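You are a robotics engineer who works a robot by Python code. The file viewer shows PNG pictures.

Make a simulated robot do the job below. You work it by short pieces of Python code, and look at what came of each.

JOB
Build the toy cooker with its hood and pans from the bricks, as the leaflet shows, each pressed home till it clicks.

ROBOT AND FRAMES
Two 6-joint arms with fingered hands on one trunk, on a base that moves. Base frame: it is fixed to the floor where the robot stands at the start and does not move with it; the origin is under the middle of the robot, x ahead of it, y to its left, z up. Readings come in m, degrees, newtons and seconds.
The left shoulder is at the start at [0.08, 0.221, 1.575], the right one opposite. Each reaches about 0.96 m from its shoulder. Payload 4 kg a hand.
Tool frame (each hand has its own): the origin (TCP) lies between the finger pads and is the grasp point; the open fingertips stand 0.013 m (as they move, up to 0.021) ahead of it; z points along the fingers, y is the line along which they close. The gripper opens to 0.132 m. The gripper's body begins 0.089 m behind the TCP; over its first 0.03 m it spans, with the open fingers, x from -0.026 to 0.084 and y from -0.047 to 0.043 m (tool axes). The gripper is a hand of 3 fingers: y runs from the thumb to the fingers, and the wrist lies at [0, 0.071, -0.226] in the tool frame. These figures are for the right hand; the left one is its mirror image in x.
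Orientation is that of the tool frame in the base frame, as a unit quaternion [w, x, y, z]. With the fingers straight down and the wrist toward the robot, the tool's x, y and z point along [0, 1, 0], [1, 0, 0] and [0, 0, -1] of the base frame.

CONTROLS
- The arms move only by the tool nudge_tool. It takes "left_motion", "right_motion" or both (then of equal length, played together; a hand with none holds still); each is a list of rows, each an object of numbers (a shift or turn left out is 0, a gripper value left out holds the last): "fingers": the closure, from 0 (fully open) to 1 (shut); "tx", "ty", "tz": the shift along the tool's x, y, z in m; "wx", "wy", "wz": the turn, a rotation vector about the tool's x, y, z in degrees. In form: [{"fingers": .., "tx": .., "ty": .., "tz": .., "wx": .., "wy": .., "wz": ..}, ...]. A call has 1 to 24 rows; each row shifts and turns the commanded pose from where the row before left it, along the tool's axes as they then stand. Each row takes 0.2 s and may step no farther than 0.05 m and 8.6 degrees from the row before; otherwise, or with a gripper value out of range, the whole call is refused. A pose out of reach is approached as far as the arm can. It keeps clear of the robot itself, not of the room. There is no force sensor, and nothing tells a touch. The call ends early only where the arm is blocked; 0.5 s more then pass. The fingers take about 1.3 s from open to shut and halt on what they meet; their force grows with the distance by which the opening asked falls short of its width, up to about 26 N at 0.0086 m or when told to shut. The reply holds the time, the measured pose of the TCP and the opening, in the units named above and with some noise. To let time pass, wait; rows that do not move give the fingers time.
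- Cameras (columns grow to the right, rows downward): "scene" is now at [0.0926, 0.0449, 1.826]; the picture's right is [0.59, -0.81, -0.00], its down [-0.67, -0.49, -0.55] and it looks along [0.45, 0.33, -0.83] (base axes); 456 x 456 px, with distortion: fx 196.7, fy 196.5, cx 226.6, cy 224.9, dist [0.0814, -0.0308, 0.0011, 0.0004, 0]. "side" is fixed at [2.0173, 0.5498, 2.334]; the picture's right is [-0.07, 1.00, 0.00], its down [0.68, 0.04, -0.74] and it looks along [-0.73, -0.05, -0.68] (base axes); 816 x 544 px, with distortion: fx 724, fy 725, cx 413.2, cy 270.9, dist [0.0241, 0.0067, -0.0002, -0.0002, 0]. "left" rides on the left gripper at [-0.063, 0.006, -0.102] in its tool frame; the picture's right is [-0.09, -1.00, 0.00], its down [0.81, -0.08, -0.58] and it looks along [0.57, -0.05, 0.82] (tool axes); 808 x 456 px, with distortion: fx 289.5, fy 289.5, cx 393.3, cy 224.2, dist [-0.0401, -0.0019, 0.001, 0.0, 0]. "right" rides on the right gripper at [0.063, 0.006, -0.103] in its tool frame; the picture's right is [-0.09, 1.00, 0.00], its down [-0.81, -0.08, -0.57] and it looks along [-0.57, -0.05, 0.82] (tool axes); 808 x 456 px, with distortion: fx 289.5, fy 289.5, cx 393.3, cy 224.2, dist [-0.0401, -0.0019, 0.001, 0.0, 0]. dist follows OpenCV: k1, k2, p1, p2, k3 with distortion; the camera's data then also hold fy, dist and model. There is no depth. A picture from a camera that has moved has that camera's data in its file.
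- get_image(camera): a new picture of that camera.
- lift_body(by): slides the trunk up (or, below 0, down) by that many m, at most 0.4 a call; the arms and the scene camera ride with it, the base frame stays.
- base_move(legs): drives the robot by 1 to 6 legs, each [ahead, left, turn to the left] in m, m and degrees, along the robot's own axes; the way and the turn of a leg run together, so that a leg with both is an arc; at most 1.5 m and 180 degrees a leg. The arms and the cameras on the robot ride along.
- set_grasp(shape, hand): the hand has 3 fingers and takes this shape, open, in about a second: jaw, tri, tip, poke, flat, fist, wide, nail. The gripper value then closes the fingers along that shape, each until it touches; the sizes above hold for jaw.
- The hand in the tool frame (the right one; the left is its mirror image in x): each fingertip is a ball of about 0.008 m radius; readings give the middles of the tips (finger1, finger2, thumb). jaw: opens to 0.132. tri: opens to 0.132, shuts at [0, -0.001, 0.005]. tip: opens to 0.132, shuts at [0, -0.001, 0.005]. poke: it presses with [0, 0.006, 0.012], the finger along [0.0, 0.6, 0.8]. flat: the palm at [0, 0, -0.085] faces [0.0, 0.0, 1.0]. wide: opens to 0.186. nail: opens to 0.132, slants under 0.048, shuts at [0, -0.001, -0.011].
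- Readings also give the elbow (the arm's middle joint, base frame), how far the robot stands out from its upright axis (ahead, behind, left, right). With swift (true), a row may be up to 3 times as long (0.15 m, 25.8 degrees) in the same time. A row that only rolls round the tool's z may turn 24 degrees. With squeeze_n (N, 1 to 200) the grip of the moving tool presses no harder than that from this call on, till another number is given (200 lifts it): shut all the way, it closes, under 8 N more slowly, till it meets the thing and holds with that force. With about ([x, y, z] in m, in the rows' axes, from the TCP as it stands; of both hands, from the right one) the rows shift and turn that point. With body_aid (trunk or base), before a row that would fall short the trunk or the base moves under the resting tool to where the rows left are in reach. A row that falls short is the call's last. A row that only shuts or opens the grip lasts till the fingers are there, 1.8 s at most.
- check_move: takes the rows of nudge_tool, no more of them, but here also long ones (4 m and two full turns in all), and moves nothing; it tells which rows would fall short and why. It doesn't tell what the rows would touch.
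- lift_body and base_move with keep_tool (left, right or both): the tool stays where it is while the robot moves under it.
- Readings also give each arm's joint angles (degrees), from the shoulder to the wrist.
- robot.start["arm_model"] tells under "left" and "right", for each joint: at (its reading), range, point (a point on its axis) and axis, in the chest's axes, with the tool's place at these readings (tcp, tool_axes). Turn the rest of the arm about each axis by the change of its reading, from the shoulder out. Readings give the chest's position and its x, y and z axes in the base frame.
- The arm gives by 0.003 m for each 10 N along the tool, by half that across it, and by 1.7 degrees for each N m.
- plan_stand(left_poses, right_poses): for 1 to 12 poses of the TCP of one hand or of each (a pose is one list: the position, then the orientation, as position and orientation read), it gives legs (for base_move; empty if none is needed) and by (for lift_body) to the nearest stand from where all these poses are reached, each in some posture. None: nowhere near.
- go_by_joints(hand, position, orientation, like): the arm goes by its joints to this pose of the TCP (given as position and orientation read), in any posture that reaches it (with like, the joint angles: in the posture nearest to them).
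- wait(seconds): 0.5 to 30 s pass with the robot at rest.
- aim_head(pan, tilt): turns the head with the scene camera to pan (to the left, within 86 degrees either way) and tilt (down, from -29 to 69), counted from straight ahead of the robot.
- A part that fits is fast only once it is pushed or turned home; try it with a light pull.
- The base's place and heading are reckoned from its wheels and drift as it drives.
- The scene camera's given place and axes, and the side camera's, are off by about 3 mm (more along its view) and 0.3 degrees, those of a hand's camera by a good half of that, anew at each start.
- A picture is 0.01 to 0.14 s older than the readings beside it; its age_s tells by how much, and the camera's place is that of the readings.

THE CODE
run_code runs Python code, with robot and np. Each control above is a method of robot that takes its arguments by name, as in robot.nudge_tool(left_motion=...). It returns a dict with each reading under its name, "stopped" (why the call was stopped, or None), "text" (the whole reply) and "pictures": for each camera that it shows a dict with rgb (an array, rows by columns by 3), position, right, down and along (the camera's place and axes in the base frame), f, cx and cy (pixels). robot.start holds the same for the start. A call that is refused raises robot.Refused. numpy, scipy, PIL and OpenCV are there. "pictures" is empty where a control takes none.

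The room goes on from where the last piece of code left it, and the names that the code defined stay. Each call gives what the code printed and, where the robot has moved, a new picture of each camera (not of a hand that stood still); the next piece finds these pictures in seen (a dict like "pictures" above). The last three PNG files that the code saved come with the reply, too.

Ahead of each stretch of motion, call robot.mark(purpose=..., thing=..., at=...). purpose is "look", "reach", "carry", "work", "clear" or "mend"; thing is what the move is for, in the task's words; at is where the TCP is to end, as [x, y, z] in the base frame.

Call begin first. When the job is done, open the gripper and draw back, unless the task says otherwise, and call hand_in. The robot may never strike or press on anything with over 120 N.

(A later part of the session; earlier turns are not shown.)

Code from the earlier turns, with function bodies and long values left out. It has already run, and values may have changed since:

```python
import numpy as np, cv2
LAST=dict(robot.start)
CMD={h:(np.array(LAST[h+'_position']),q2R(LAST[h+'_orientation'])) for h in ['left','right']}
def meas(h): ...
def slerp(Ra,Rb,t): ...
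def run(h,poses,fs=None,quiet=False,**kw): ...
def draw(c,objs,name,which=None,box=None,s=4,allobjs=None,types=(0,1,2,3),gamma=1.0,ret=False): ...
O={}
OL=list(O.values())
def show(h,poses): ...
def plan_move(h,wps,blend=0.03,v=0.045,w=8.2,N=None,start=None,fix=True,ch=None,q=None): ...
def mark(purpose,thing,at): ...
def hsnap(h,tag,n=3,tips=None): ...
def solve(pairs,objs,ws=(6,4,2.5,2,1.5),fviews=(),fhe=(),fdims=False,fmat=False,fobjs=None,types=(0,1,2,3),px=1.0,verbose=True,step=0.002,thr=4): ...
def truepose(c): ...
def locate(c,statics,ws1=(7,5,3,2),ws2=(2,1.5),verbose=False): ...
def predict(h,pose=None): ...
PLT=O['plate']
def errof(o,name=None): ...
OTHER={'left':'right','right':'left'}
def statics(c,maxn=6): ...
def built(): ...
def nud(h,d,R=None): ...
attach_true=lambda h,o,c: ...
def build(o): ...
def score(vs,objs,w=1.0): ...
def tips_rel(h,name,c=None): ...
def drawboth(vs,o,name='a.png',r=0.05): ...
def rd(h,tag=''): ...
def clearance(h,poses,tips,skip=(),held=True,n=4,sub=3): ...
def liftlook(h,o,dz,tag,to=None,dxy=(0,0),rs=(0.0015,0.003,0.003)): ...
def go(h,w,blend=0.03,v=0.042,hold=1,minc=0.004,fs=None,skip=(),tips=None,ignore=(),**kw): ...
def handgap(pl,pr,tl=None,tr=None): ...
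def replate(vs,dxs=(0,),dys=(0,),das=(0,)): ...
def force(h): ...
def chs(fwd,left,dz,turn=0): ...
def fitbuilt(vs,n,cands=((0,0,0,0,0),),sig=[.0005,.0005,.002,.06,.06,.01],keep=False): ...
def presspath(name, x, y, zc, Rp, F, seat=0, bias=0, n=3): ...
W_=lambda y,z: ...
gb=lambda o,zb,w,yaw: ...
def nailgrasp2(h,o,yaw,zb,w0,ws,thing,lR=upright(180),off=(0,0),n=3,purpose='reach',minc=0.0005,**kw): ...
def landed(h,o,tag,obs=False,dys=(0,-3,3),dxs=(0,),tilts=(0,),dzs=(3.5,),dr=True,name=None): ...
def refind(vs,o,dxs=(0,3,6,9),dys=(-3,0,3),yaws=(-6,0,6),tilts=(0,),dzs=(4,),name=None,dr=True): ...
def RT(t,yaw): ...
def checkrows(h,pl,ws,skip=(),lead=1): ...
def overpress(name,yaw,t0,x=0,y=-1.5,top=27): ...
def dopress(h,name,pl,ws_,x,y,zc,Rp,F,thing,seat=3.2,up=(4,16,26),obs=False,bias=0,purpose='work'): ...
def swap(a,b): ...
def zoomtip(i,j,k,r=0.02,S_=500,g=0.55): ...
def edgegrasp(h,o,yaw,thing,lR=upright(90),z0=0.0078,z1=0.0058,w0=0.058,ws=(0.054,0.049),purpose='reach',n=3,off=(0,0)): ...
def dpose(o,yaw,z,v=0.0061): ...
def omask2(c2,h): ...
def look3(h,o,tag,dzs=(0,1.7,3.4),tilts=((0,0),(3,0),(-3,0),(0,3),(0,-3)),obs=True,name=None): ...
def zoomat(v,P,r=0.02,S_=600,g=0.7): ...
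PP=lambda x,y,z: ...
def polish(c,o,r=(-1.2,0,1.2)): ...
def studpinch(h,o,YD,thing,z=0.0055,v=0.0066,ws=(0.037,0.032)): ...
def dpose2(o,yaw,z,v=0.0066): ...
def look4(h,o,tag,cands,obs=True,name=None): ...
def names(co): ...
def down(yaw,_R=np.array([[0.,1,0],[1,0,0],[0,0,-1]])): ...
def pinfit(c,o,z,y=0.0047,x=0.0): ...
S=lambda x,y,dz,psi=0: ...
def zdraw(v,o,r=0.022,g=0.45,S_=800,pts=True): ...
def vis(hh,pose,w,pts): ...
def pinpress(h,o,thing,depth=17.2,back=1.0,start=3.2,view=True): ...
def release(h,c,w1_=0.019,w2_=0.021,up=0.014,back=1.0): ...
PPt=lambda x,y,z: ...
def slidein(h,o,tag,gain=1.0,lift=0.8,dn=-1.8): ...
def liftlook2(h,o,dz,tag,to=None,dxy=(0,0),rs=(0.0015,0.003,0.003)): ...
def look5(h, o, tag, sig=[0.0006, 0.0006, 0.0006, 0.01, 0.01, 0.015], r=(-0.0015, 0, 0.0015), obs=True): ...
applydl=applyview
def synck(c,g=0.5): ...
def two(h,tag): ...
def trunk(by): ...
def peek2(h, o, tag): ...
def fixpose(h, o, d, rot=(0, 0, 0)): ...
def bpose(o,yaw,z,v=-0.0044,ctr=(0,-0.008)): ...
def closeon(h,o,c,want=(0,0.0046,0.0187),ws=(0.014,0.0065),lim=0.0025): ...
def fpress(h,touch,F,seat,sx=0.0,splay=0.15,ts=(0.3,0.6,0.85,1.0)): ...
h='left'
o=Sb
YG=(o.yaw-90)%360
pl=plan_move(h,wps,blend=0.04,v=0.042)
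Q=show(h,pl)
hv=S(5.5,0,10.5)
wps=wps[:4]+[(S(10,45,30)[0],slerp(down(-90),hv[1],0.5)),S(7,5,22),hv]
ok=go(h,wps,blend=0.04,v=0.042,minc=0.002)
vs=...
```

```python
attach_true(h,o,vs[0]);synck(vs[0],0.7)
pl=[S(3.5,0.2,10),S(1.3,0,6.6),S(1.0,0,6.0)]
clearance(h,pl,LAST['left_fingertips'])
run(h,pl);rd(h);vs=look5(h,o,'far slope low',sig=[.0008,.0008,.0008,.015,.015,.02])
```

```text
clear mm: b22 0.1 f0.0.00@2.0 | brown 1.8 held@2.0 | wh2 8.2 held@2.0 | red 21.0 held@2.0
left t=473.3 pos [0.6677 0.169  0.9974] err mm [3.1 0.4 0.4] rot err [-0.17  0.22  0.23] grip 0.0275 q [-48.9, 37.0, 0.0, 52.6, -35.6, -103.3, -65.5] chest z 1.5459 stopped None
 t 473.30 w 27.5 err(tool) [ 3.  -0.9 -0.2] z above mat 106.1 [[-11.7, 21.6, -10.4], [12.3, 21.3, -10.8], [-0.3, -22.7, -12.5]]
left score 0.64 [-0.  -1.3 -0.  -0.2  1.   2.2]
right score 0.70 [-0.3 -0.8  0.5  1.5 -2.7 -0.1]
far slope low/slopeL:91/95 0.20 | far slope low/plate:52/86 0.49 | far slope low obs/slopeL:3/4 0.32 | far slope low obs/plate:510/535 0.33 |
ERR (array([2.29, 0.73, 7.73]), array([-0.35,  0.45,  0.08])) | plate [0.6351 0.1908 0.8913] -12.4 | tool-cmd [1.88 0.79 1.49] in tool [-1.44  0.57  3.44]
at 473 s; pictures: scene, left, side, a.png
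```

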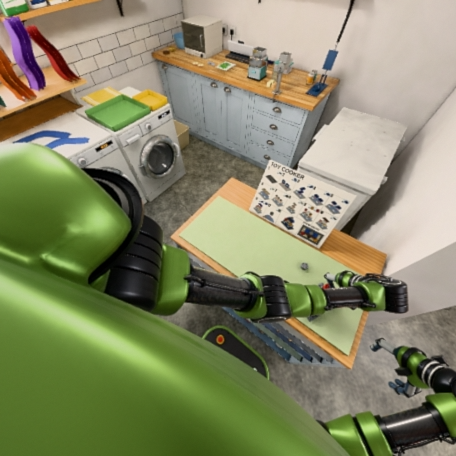

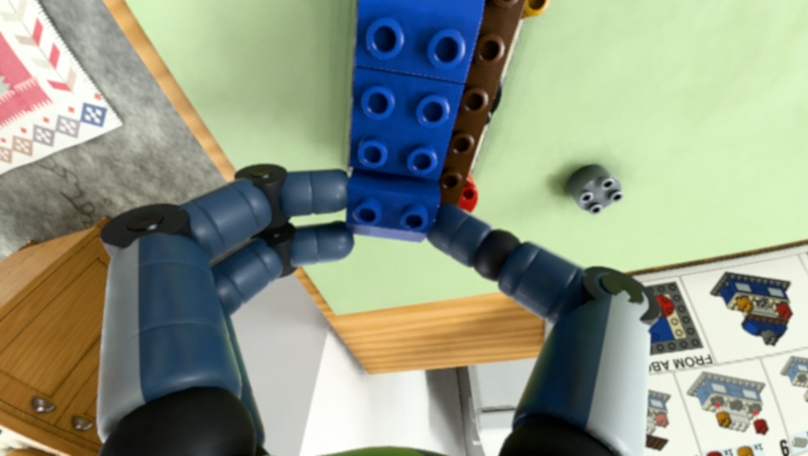

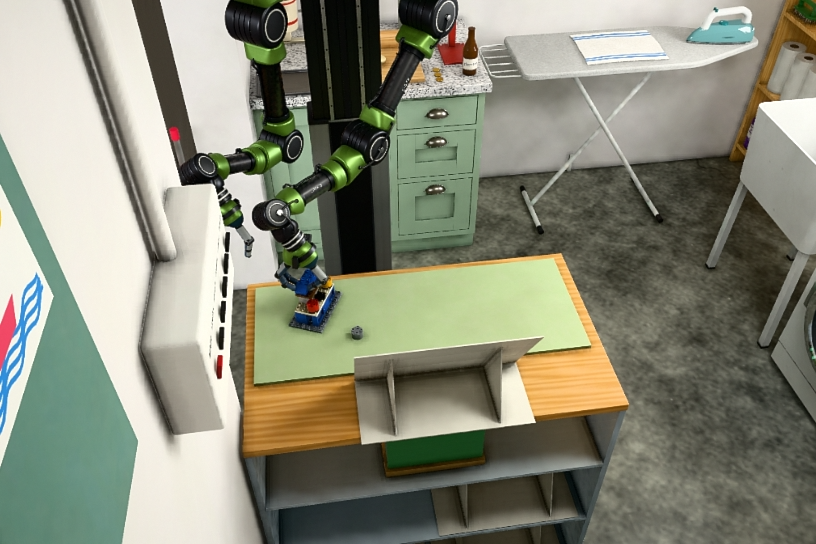

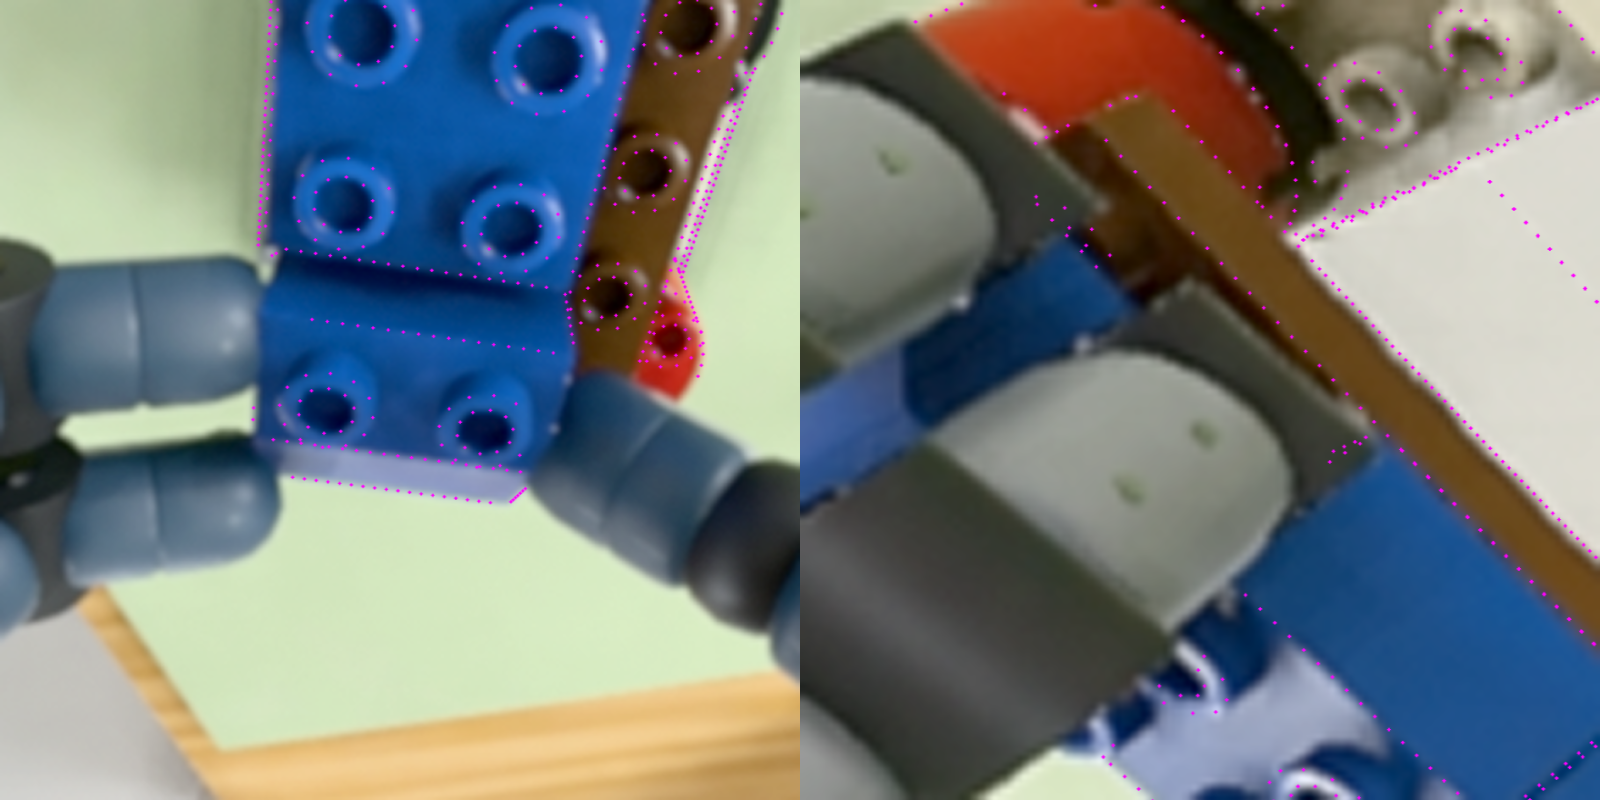

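```python
def look6(h,o,tag,sig=[.0006,.0006,.0006,.01,.01,.015],r=0.0012):
    c=hsnap(h,tag);c2=hsnap(OTHER[h],tag+' obs');c2['mask']=c2['mask']|omask2(c2,h);vs=[c,c2]
    predict(h,meas(h))
    for v in vs:
        v['st']=statics(v);B=built()+v['st'];res=[];d0=v['dl'].copy();N_=(-r,0,r)
        for d in [np.array([a,b_,c_]) for a in N_ for b_ in N_ for c_ in N_ if (v is c or abs(a)+abs(b_)+abs(c_)<=r)]:
            v['dl']=d0.copy();v['dl'][:3]+=d;applydl(v);locate(v,B,ws1=(3,2));res.append((score([v],built(),0.7),v['dl'].copy()))
        res.sort(key=lambda a:-a[0]);v['dl']=res[0][1];applydl(v);print(v['cam'],[round(a[0],2) for a in res[:6]],(v['dl']*1000).round(1))
    predict(h,truepose(c));sp=(o.p.copy(),o.R.copy(),sig,o.R.copy())
    solve([(c,[o])],OL,ws=(3,2),fobjs={o:sp},types=(0,3),verbose=False)
    solve([(c,[o]+built()+c['st']),(c2,built()+c2['st'])],OL,ws=(1.5,1.2),fviews=vs,fobjs={o:sp,PLT:None},verbose=False)
    p,R=truepose(c);print('ERR',errof(o),'| plate',PLT.p,round(PLT.yaw,2),'| tool-cmd',(PLT.R.T@(p-CMD[h][0])*1000).round(2),'in tool',(R.T@(o.p-p)*1000).round(2),'scores %.2f %.2f'%(score([c],built(),0.7),score([c],[o],0.7)));drawboth(vs,o);return vs
import time;t0=time.time();vs=look6(h,o,'far slope low 2');print(time.time()-t0)
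draw(vs[0],OL,'b.png',box=(300,0,560,260),s=5,gamma=0.7)
```

```text
left [np.float64(0.63), np.float64(0.63), np.float64(0.63), np.float64(0.63), np.float64(0.63), np.float64(0.61)] [-0.2 -1.1  0.2  0.1  1.8  1.4]
right [np.float64(0.71), np.float64(0.71), np.float64(0.71), np.float64(0.71), np.float64(0.71), np.float64(0.4)] [-0.4 -1.   0.4  1.6 -2.6 -0.4]
ERR (array([2.42, 0.79, 7.56]), array([-0.22,  0.41,  0.11])) | plate [0.6351 0.1907 0.8913] -12.39 | tool-cmd [1.93 0.77 1.46] in tool [-1.32  0.52  3.58] scores 0.61 0.72
168.26875948905945
at 473 s; pictures: a.png, b.png
```

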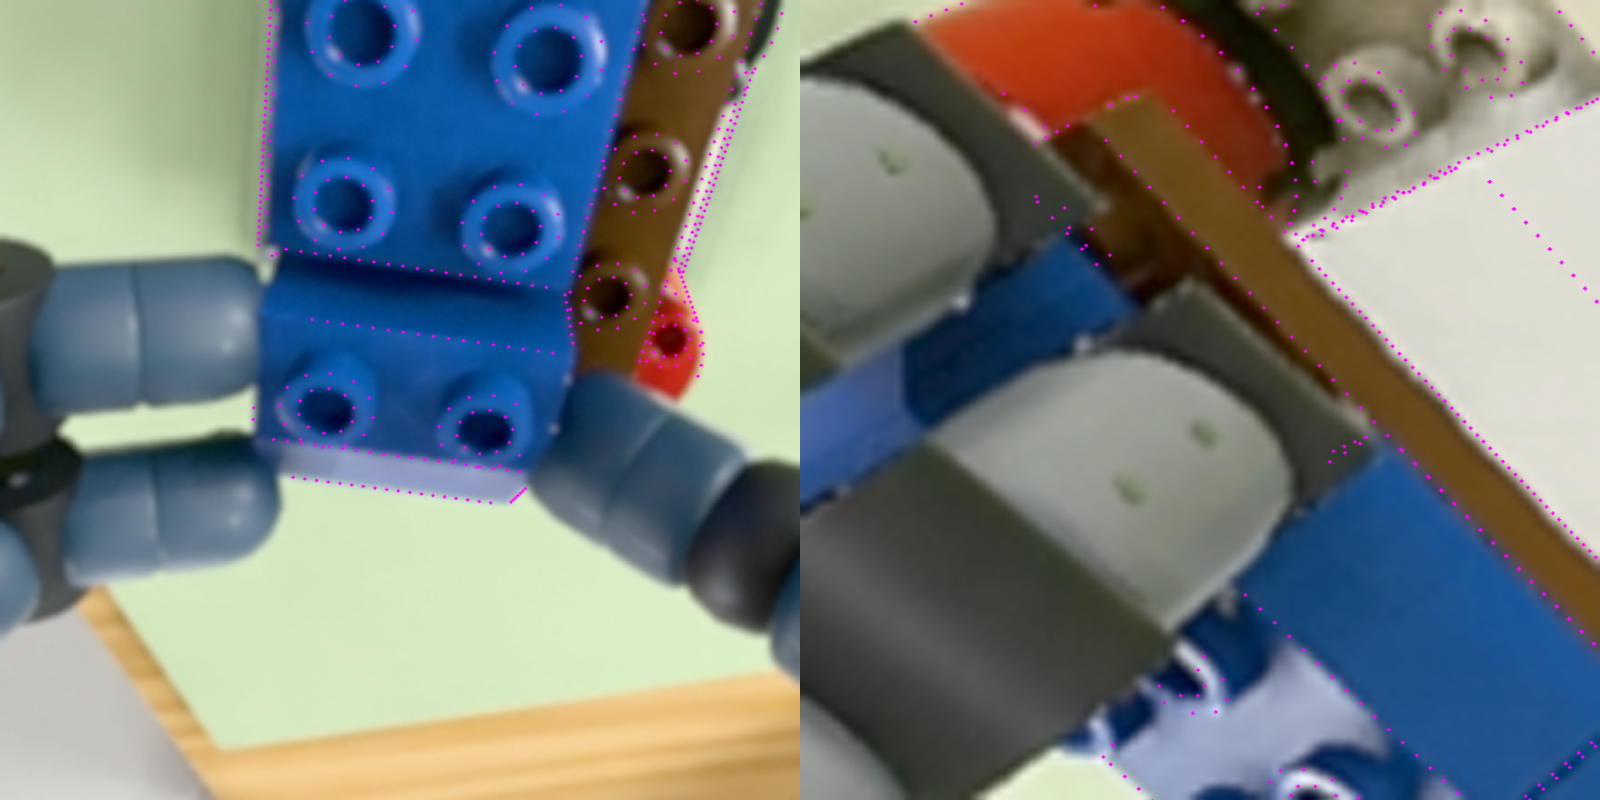

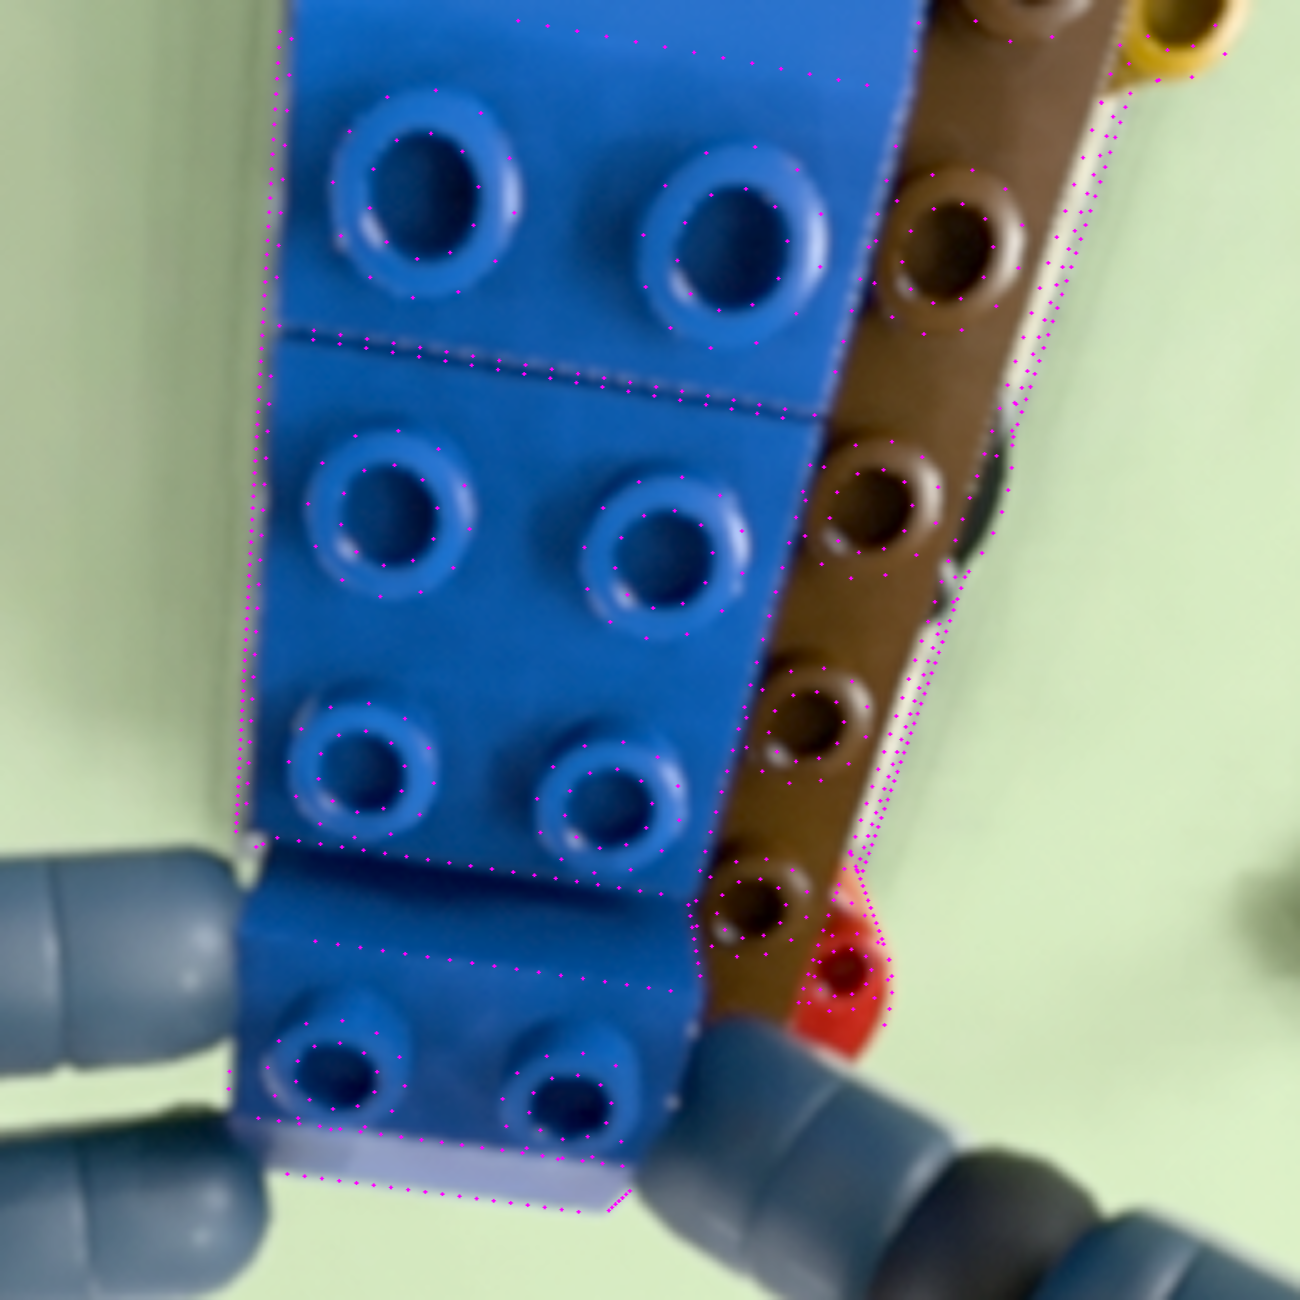

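```python
attach_true(h,o,vs[0])
pl=[fixpose(h,o,[-1.4,-0.7,-1.4],(0.2,-0.3,-0.1)),fixpose(h,o,[-2.1,-0.8,-2.4],(0.2,-0.3,-0.1))]
run(h,pl);rd(h);vs=look5(h,o,'far slope lower')
```

```text
left t=474.1 pos [0.6638 0.1681 0.9959] err mm [ 1.4 -0.2  1.3] rot err [0.26 0.39 0.24] grip 0.0275 q [-49.3, 36.6, 0.0, 52.6, -36.0, -103.3, -65.0] chest z 1.5459 stopped None
 t 474.10 w 27.5 err(tool) [ 1.5 -0.  -1.2] z above mat 104.6 [[-11.7, 21.6, -10.4], [12.3, 21.3, -10.8], [-0.3, -22.7, -12.5]]
left score 0.68 [0.1 0.1 0.2 0.3 3.  1. ]
right score 0.70 [-0.5 -1.   0.2  2.  -2.3 -0.4]
far slope lower/slopeL:90/92 0.22 | far slope lower/plate:50/50 0.16 | far slope lower obs/slopeL:3/4 0.37 | far slope lower obs/plate:512/534 0.31 |
ERR (array([-0.46, -0.47,  4.84]), array([0.06, 0.15, 0.07])) | plate [0.6349 0.1908 0.8913] -12.46 | tool-cmd [1.   0.36 1.  ] in tool [-1.44  0.59  3.43]
at 474 s; pictures: scene, side, a.png
```

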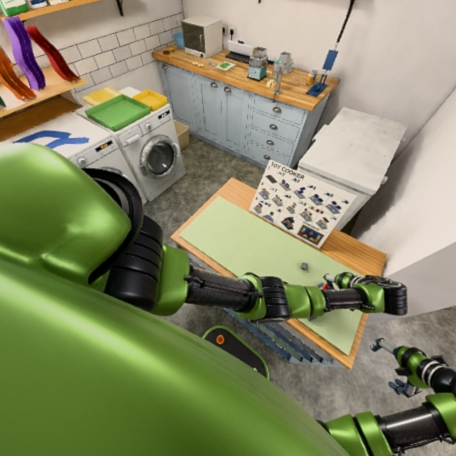

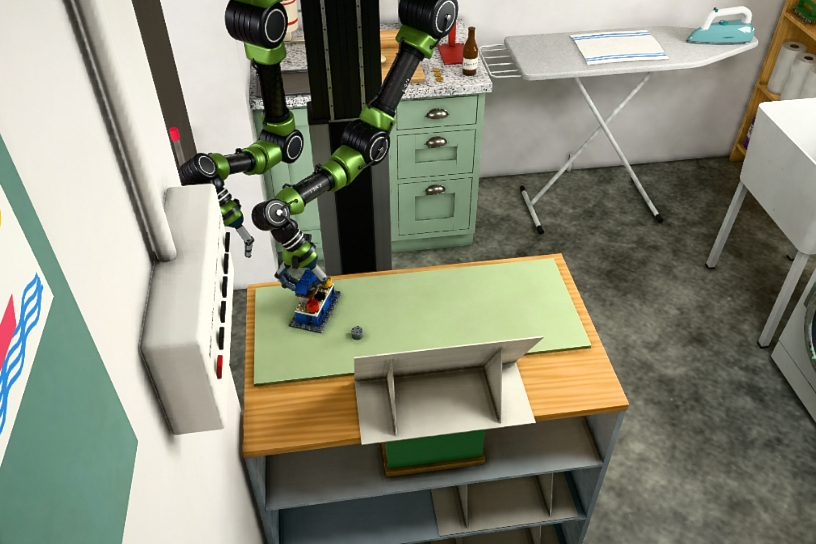

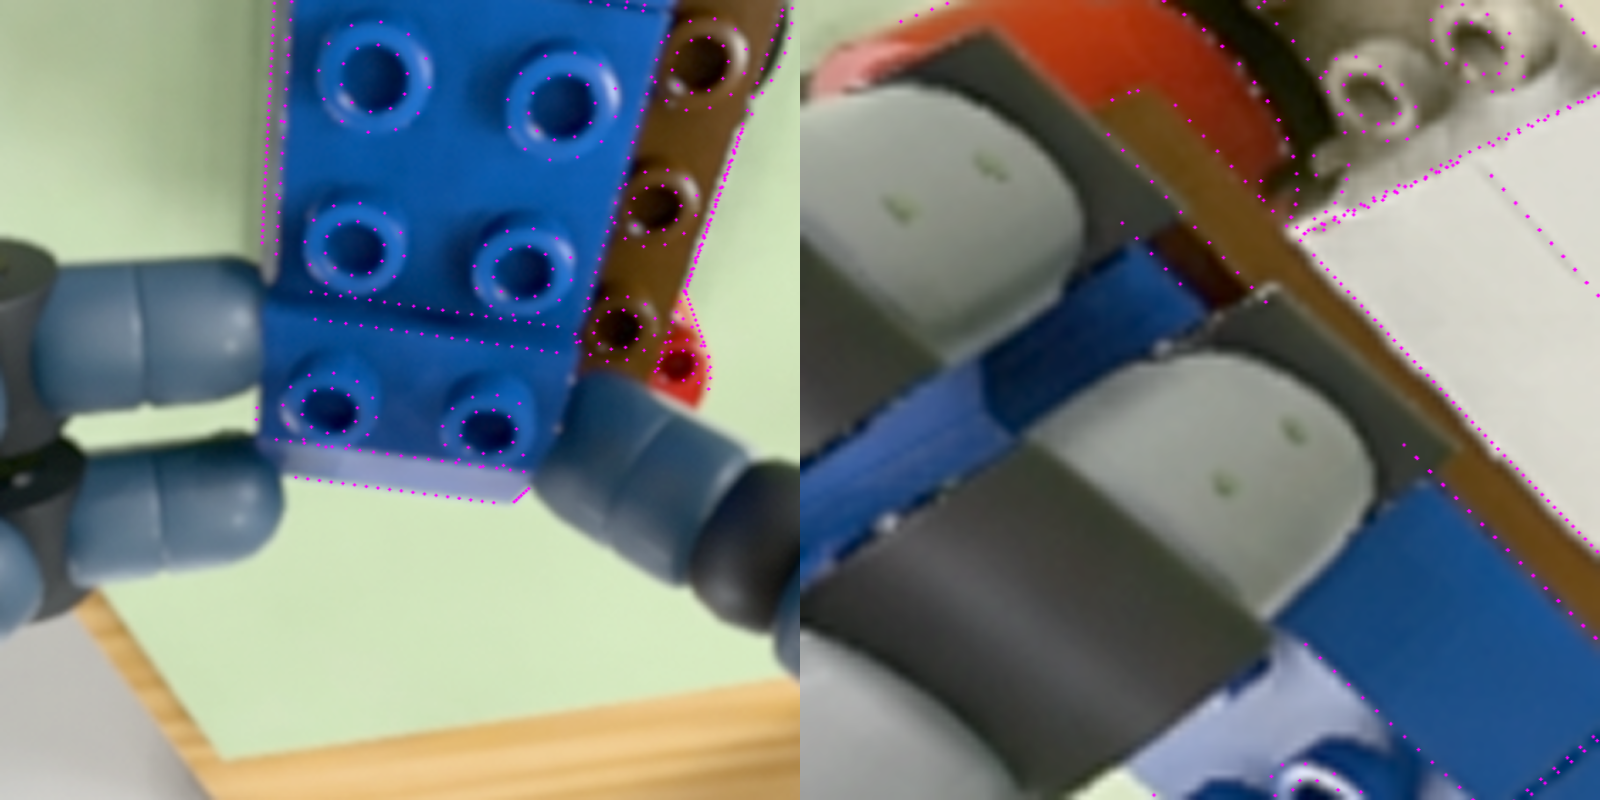

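```python
attach_true(h,o,vs[0])
pl=[fixpose(h,o,[0.3,0.45,-0.4]),fixpose(h,o,[0.35,0.45,-2.5])]
run(h,pl);rd(h);vs=look5(h,o,'far slope on studs')
```

```text
left t=474.6 pos [0.6643 0.1689 0.9954] err mm [1.5 0.3 3.3] rot err [0.26 0.39 0.24] grip 0.0275 q [-49.3, 36.8, 0.0, 52.1, -35.9, -103.0, -64.8] chest z 1.5459 stopped None
 t 474.60 w 27.5 err(tool) [ 1.6 -0.4 -3.2] z above mat 104.1 [[-11.7, 21.6, -10.4], [12.1, 22.4, -11.6], [-0.4, -21.9, -13.8]]
left score 0.68 [ 0.4 -0.5 -0.5 -0.1  0.1  1.4]
right score 0.67 [-0.4 -0.8  0.5  1.4 -2.3 -0.1]
far slope on studs/slopeL:90/93 0.23 | far slope on studs/plate:49/49 0.10 | far slope on studs obs/slopeL:4/5 0.34 | far slope on studs obs/plate:505/535 0.32 |
ERR (array([-0.12, -0.27,  3.76]), array([ 0.34,  0.24, -0.11])) | plate [0.635  0.1906 0.8913] -12.4 | tool-cmd [1.23 0.02 2.25] in tool [-1.48  0.66  3.26]
at 475 s; pictures: scene, side, a.png
```

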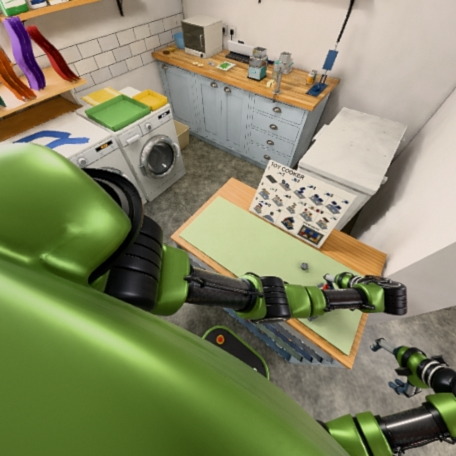

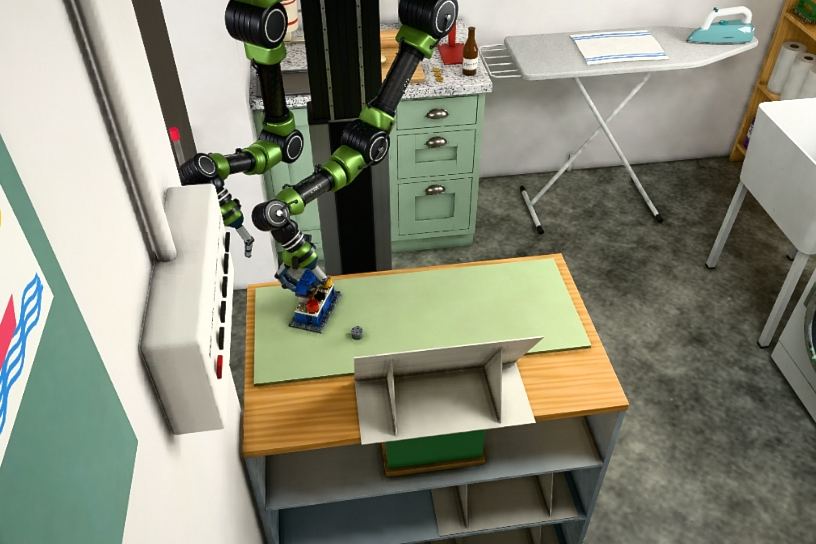

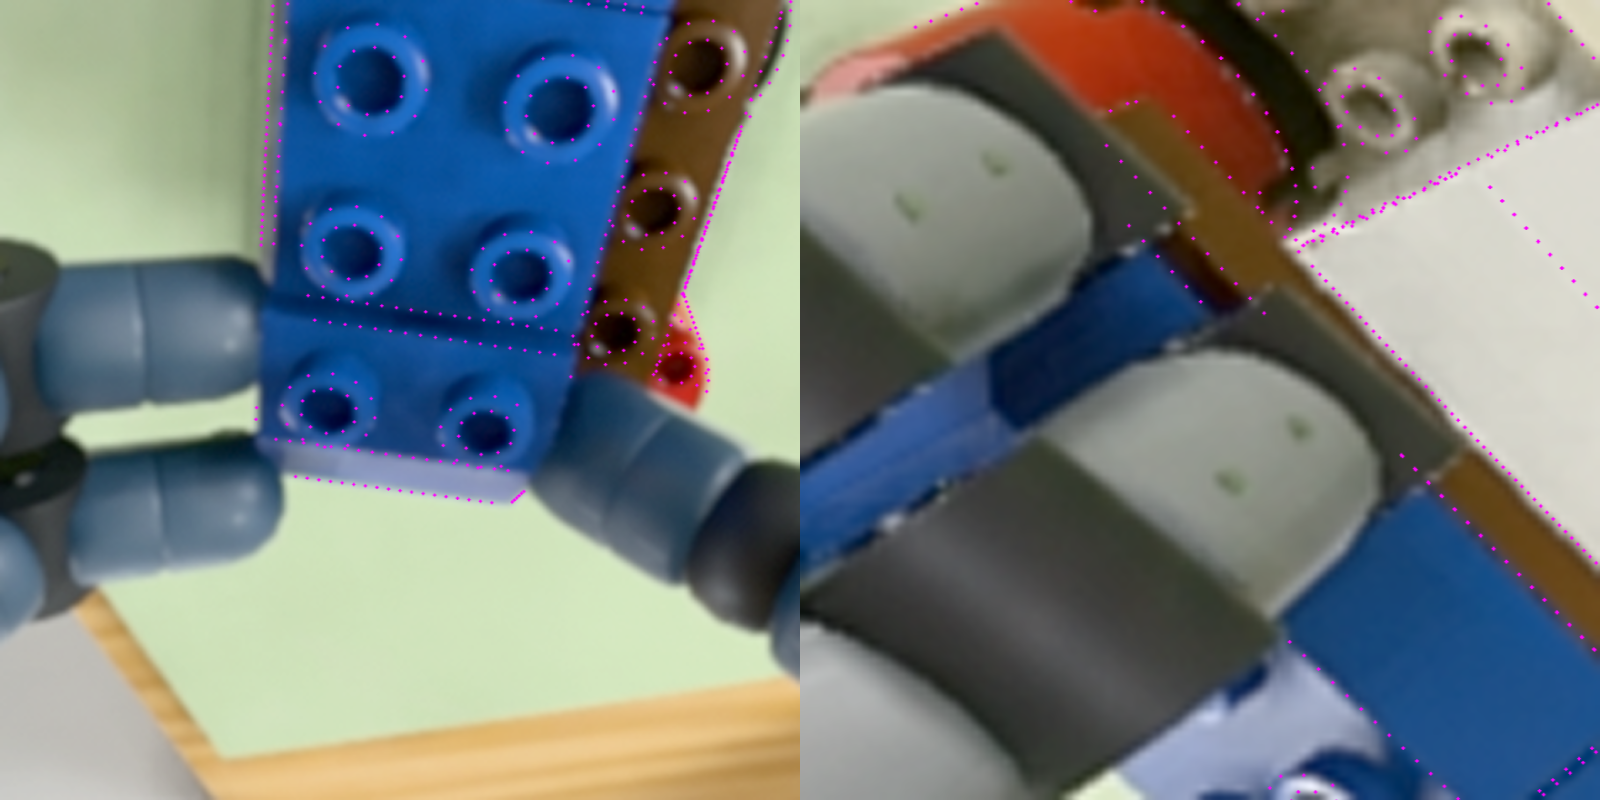

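```python
attach_true(h,o,vs[0])
pl=[nud(h,[0,0.1,-2.5]),nud(h,[0,0.2,-5.5]),nud(h,[0,0.2,-8.0]),nud(h,[0,0.2,-9.0])]
mark('work','far blue slope brick of the hood',pl[-1][0]);run(h,pl,quiet=True);rd(h);print('F %.0f'%force(h))
vs=two(h,'far slope pressed in grip');build(o);replate(vs);tips_rel(h,o.name,vs[0]);print('true-cmd',(PLT.R.T@(truepose(vs[0])[0]-CMD[h][0])*1000).round(1))
fitbuilt(vs,o.name,[(0,0,0,0,0),(0,1.0,0,0,0),(0,2,0,0,0),(0,3.2,0,0,0)],sig=[.0002,.0002,.003,.06,.06,.004],keep=True)
drawboth(vs,o)
```

```text
t 476.00 w 29.5 err(tool) [ 2.1  0.1 -6.3] z above mat 98.2 [[-12.6, 22.1, -11.9], [11.9, 21.6, -11.5], [-0.3, -21.5, -14.0]]
F 21
search plate 0.63 [0.6339 0.1913 0.8913] -12.7
plate [0.6339 0.1912 0.8913] -12.42 score 0.66
tips rel slot [array([ -9. , -21.4,  13. ]), array([ 15.4, -19.7,  14.4]), array([ 1.1, 22.8, 14.5])]
true-cmd [2.3 0.5 5.5]
  cand (0, 0, 0, 0, 0) (array([-0.  , -0.01,  0.01]), array([ 1.05, -0.2 ,  0.01])) score 0.12
  cand (0, 1.0, 0, 0, 0) (array([ 0.01, -0.02,  2.14]), array([ 0.15, -0.34, -0.02])) score 0.80
  cand (0, 2, 0, 0, 0) (array([ 0.  , -0.03,  2.16]), array([ 0.12, -0.32, -0.01])) score 0.76
  cand (0, 3.2, 0, 0, 0) (array([ 0.06, -0.05,  2.21]), array([ 1.32,  1.32, -0.02])) score 0.75
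best slopeL (array([ 0.01, -0.02,  2.14]), array([ 0.15, -0.34, -0.02]))
at 476 s; pictures: scene, left, side, a.png
```

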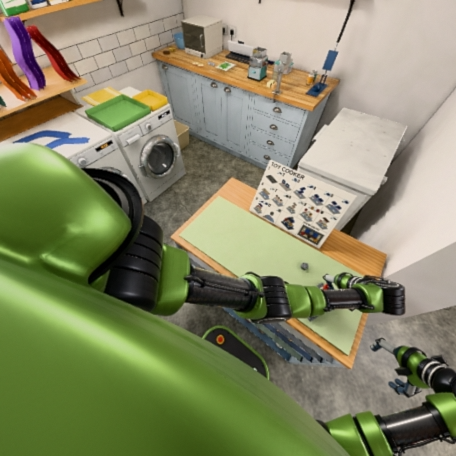

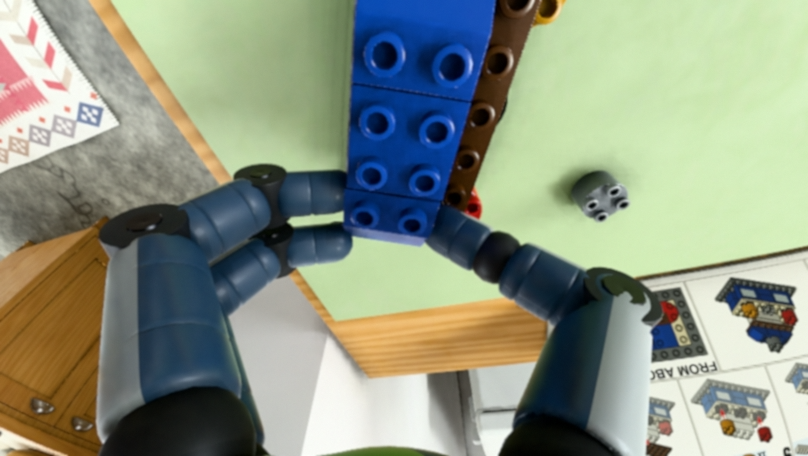

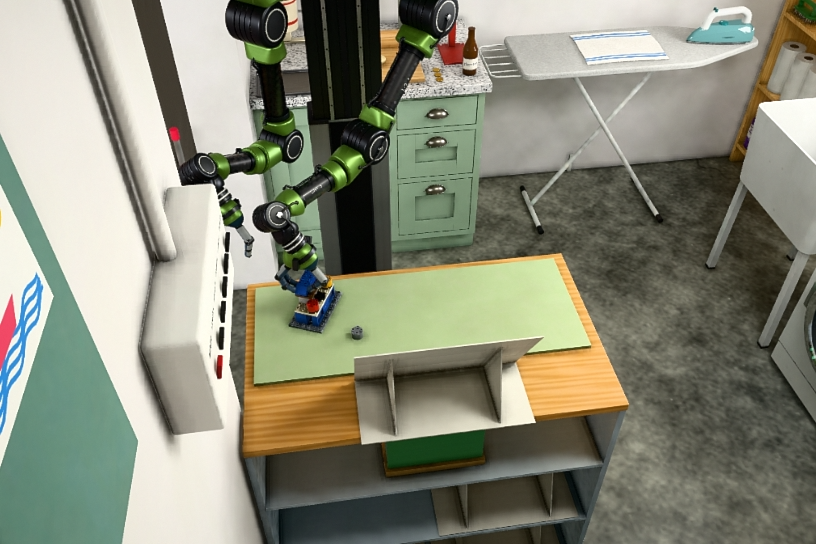

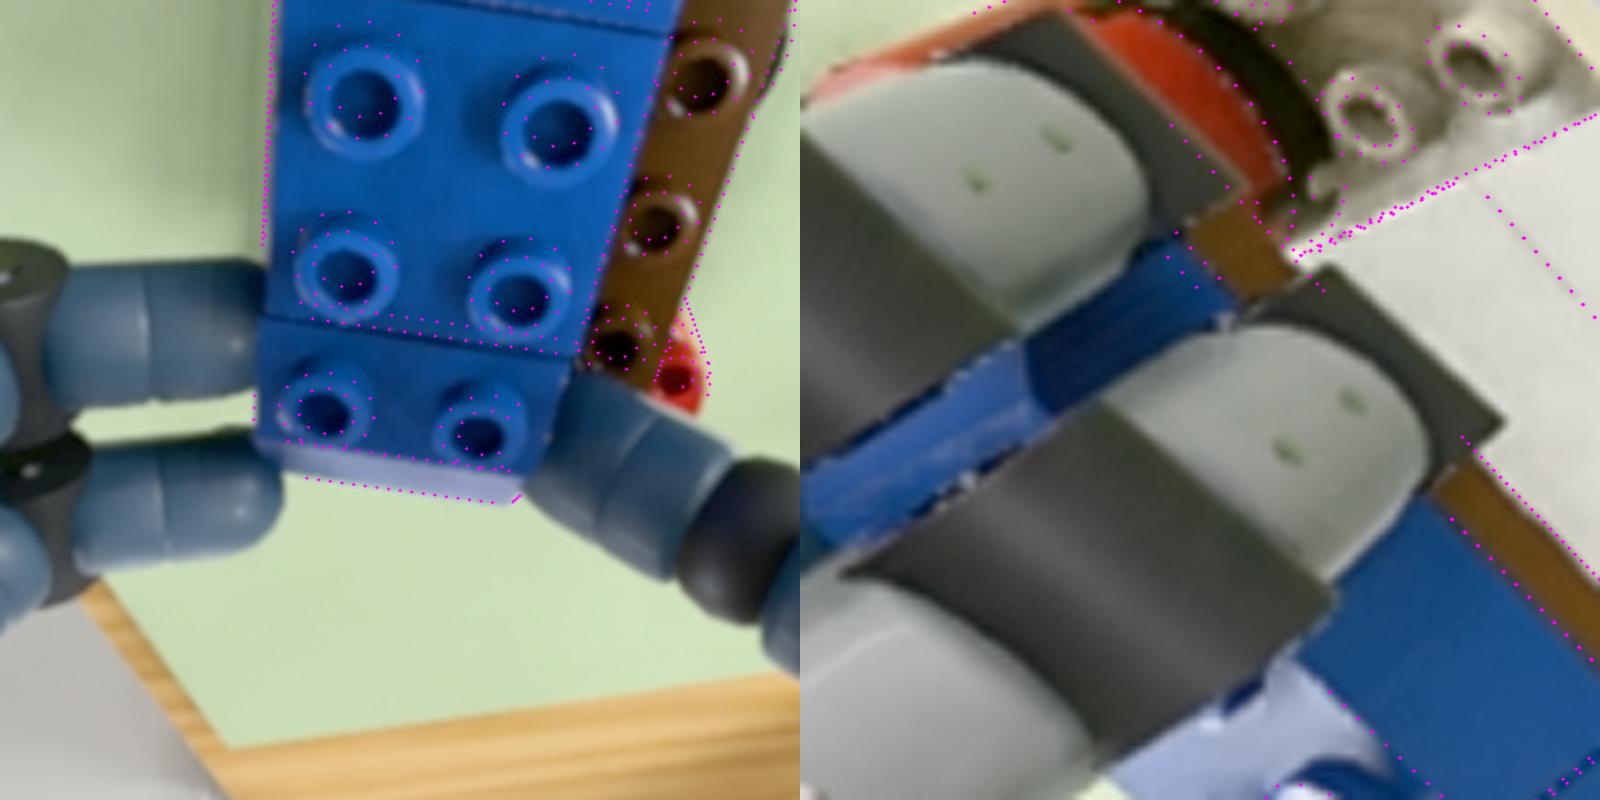

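```python
def reloc(v,parts,r=0.0018,ws=(4,2.5,1.5)):
    res=[];d0=v['dl'].copy();B=parts+v.get('st',[])
    for d in [np.zeros(3)]+[s*r*PLT.R[:,k] for k in range(3) for s in(-1,1)]+[r*(s*PLT.R[:,0]+t*PLT.R[:,2]) for s in(-1,1) for t in(-1,1)]:
        v['dl']=d0.copy();v['dl'][:3]+=d;applydl(v);locate(v,B,ws1=ws);res.append((score([v],parts,0.7),v['dl'].copy()))
    res.sort(key=lambda a:-a[0]);v['dl']=res[0][1];applydl(v);print(v['cam'],[round(float(a[0]),2) for a in res],(v['dl']*1000).round(1))
t0=time.time()
top=[O[k] for k in('b22','slopeR','brown','red','yel')]
reloc(vs[0],top)
fitbuilt(vs[:1],o.name,[(0,0,0,0,0),(0,1.0,0,0,0),(0,2,0,0,0)],sig=[.0002,.0002,.003,.06,.06,.004],keep=True);tips_rel(h,o.name,vs[0])
print('true-cmd',(PLT.R.T@(truepose(vs[0])[0]-CMD[h][0])*1000).round(1),time.time()-t0)
draw(vs[0],OL,'b.png',box=(300,0,560,260),s=5,gamma=0.7)
```

```text
left [0.73, 0.73, 0.54, 0.51, 0.5, 0.48, 0.44, 0.3, 0.19, 0.19, 0.1] [-0.3 -1.8 -2.4 -1.1  0.6  2.7]
  cand (0, 0, 0, 0, 0) (array([ 0.03, -0.06,  0.4 ]), array([ 1.85,  0.53, -0.02])) score 0.89
  cand (0, 1.0, 0, 0, 0) (array([ 0.03, -0.06,  0.4 ]), array([ 1.86,  0.53, -0.02])) score 0.89
  cand (0, 2, 0, 0, 0) (array([ 0.03, -0.06,  0.4 ]), array([ 1.86,  0.53, -0.02])) score 0.89
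best slopeL (array([ 0.03, -0.06,  0.4 ]), array([ 1.86,  0.53, -0.02]))
tips rel slot [array([-10.9, -21.7,  13.1]), array([ 13.5, -20.1,  14.5]), array([-0.7, 22.5, 14.7])]
true-cmd [0.5 0.2 5.6] 19.873013019561768
at 476 s; pictures: b.png
```

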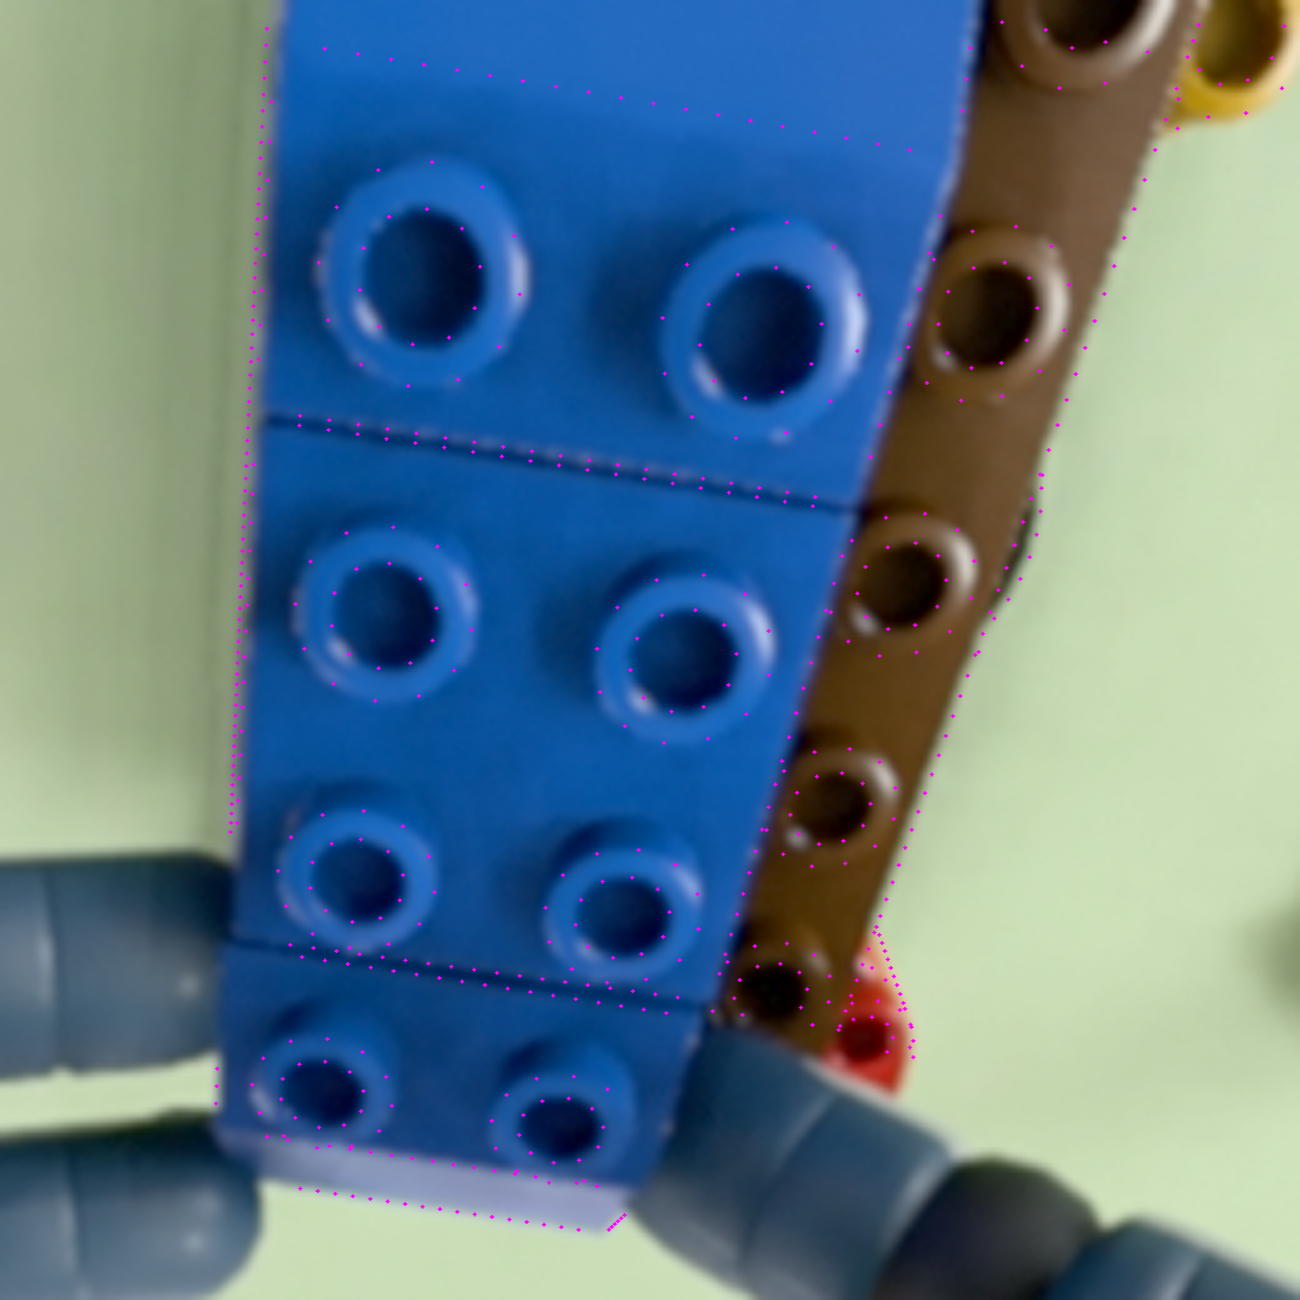

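```python
pl=[fixpose(h,o,[0,0,-2.5],(-0.7,0,0)),fixpose(h,o,[0,0,-4.5],(-1.3,0,0))]
mark('work','far blue slope brick of the hood',pl[-1][0]);run(h,pl,quiet=True);rd(h);print('F %.0f'%force(h))
vs=two(h,'far slope pressed 2');vs[0]['st']=statics(vs[0]);reloc(vs[0],top)
fitbuilt(vs[:1],o.name,[(0,0,0,0,0),(0,1.0,2,0,0)],sig=[.0002,.0002,.003,.06,.06,.004],keep=True);tips_rel(h,o.name,vs[0])
print('true-cmd',(PLT.R.T@(truepose(vs[0])[0]-CMD[h][0])*1000).round(1))
draw(vs[0],OL,'b.png',box=(300,0,560,260),s=5,gamma=0.7)
```

```text
t 477.00 w 29.9 err(tool) [ 2.7  1.4 -9.9] z above mat 97.4 [[-12.6, 22.1, -11.9], [11.9, 21.6, -11.5], [-0.1, -20.4, -14.9]]
F 34
left [0.59, 0.54, 0.54, 0.52, 0.52, 0.47, 0.42, 0.37, 0.16, 0.13, 0.08] [ 0.3 -1.5 -2.1 -0.8 -0.5  2. ]
  cand (0, 0, 0, 0, 0) (array([ 0.01, -0.05,  0.16]), array([0.94, 0.75, 0.  ])) score 0.86
  cand (0, 1.0, 2, 0, 0) (array([ 0.01, -0.05,  0.15]), array([0.94, 0.75, 0.  ])) score 0.86
best slopeL (array([ 0.01, -0.05,  0.16]), array([0.94, 0.75, 0.  ]))
tips rel slot [array([-10.7, -21.4,  12.6]), array([ 13.7, -19.8,  14. ]), array([-0.3, 21.7, 13.9])]
true-cmd [0.8 0.1 9. ]
at 477 s; pictures: scene, side, b.png
```

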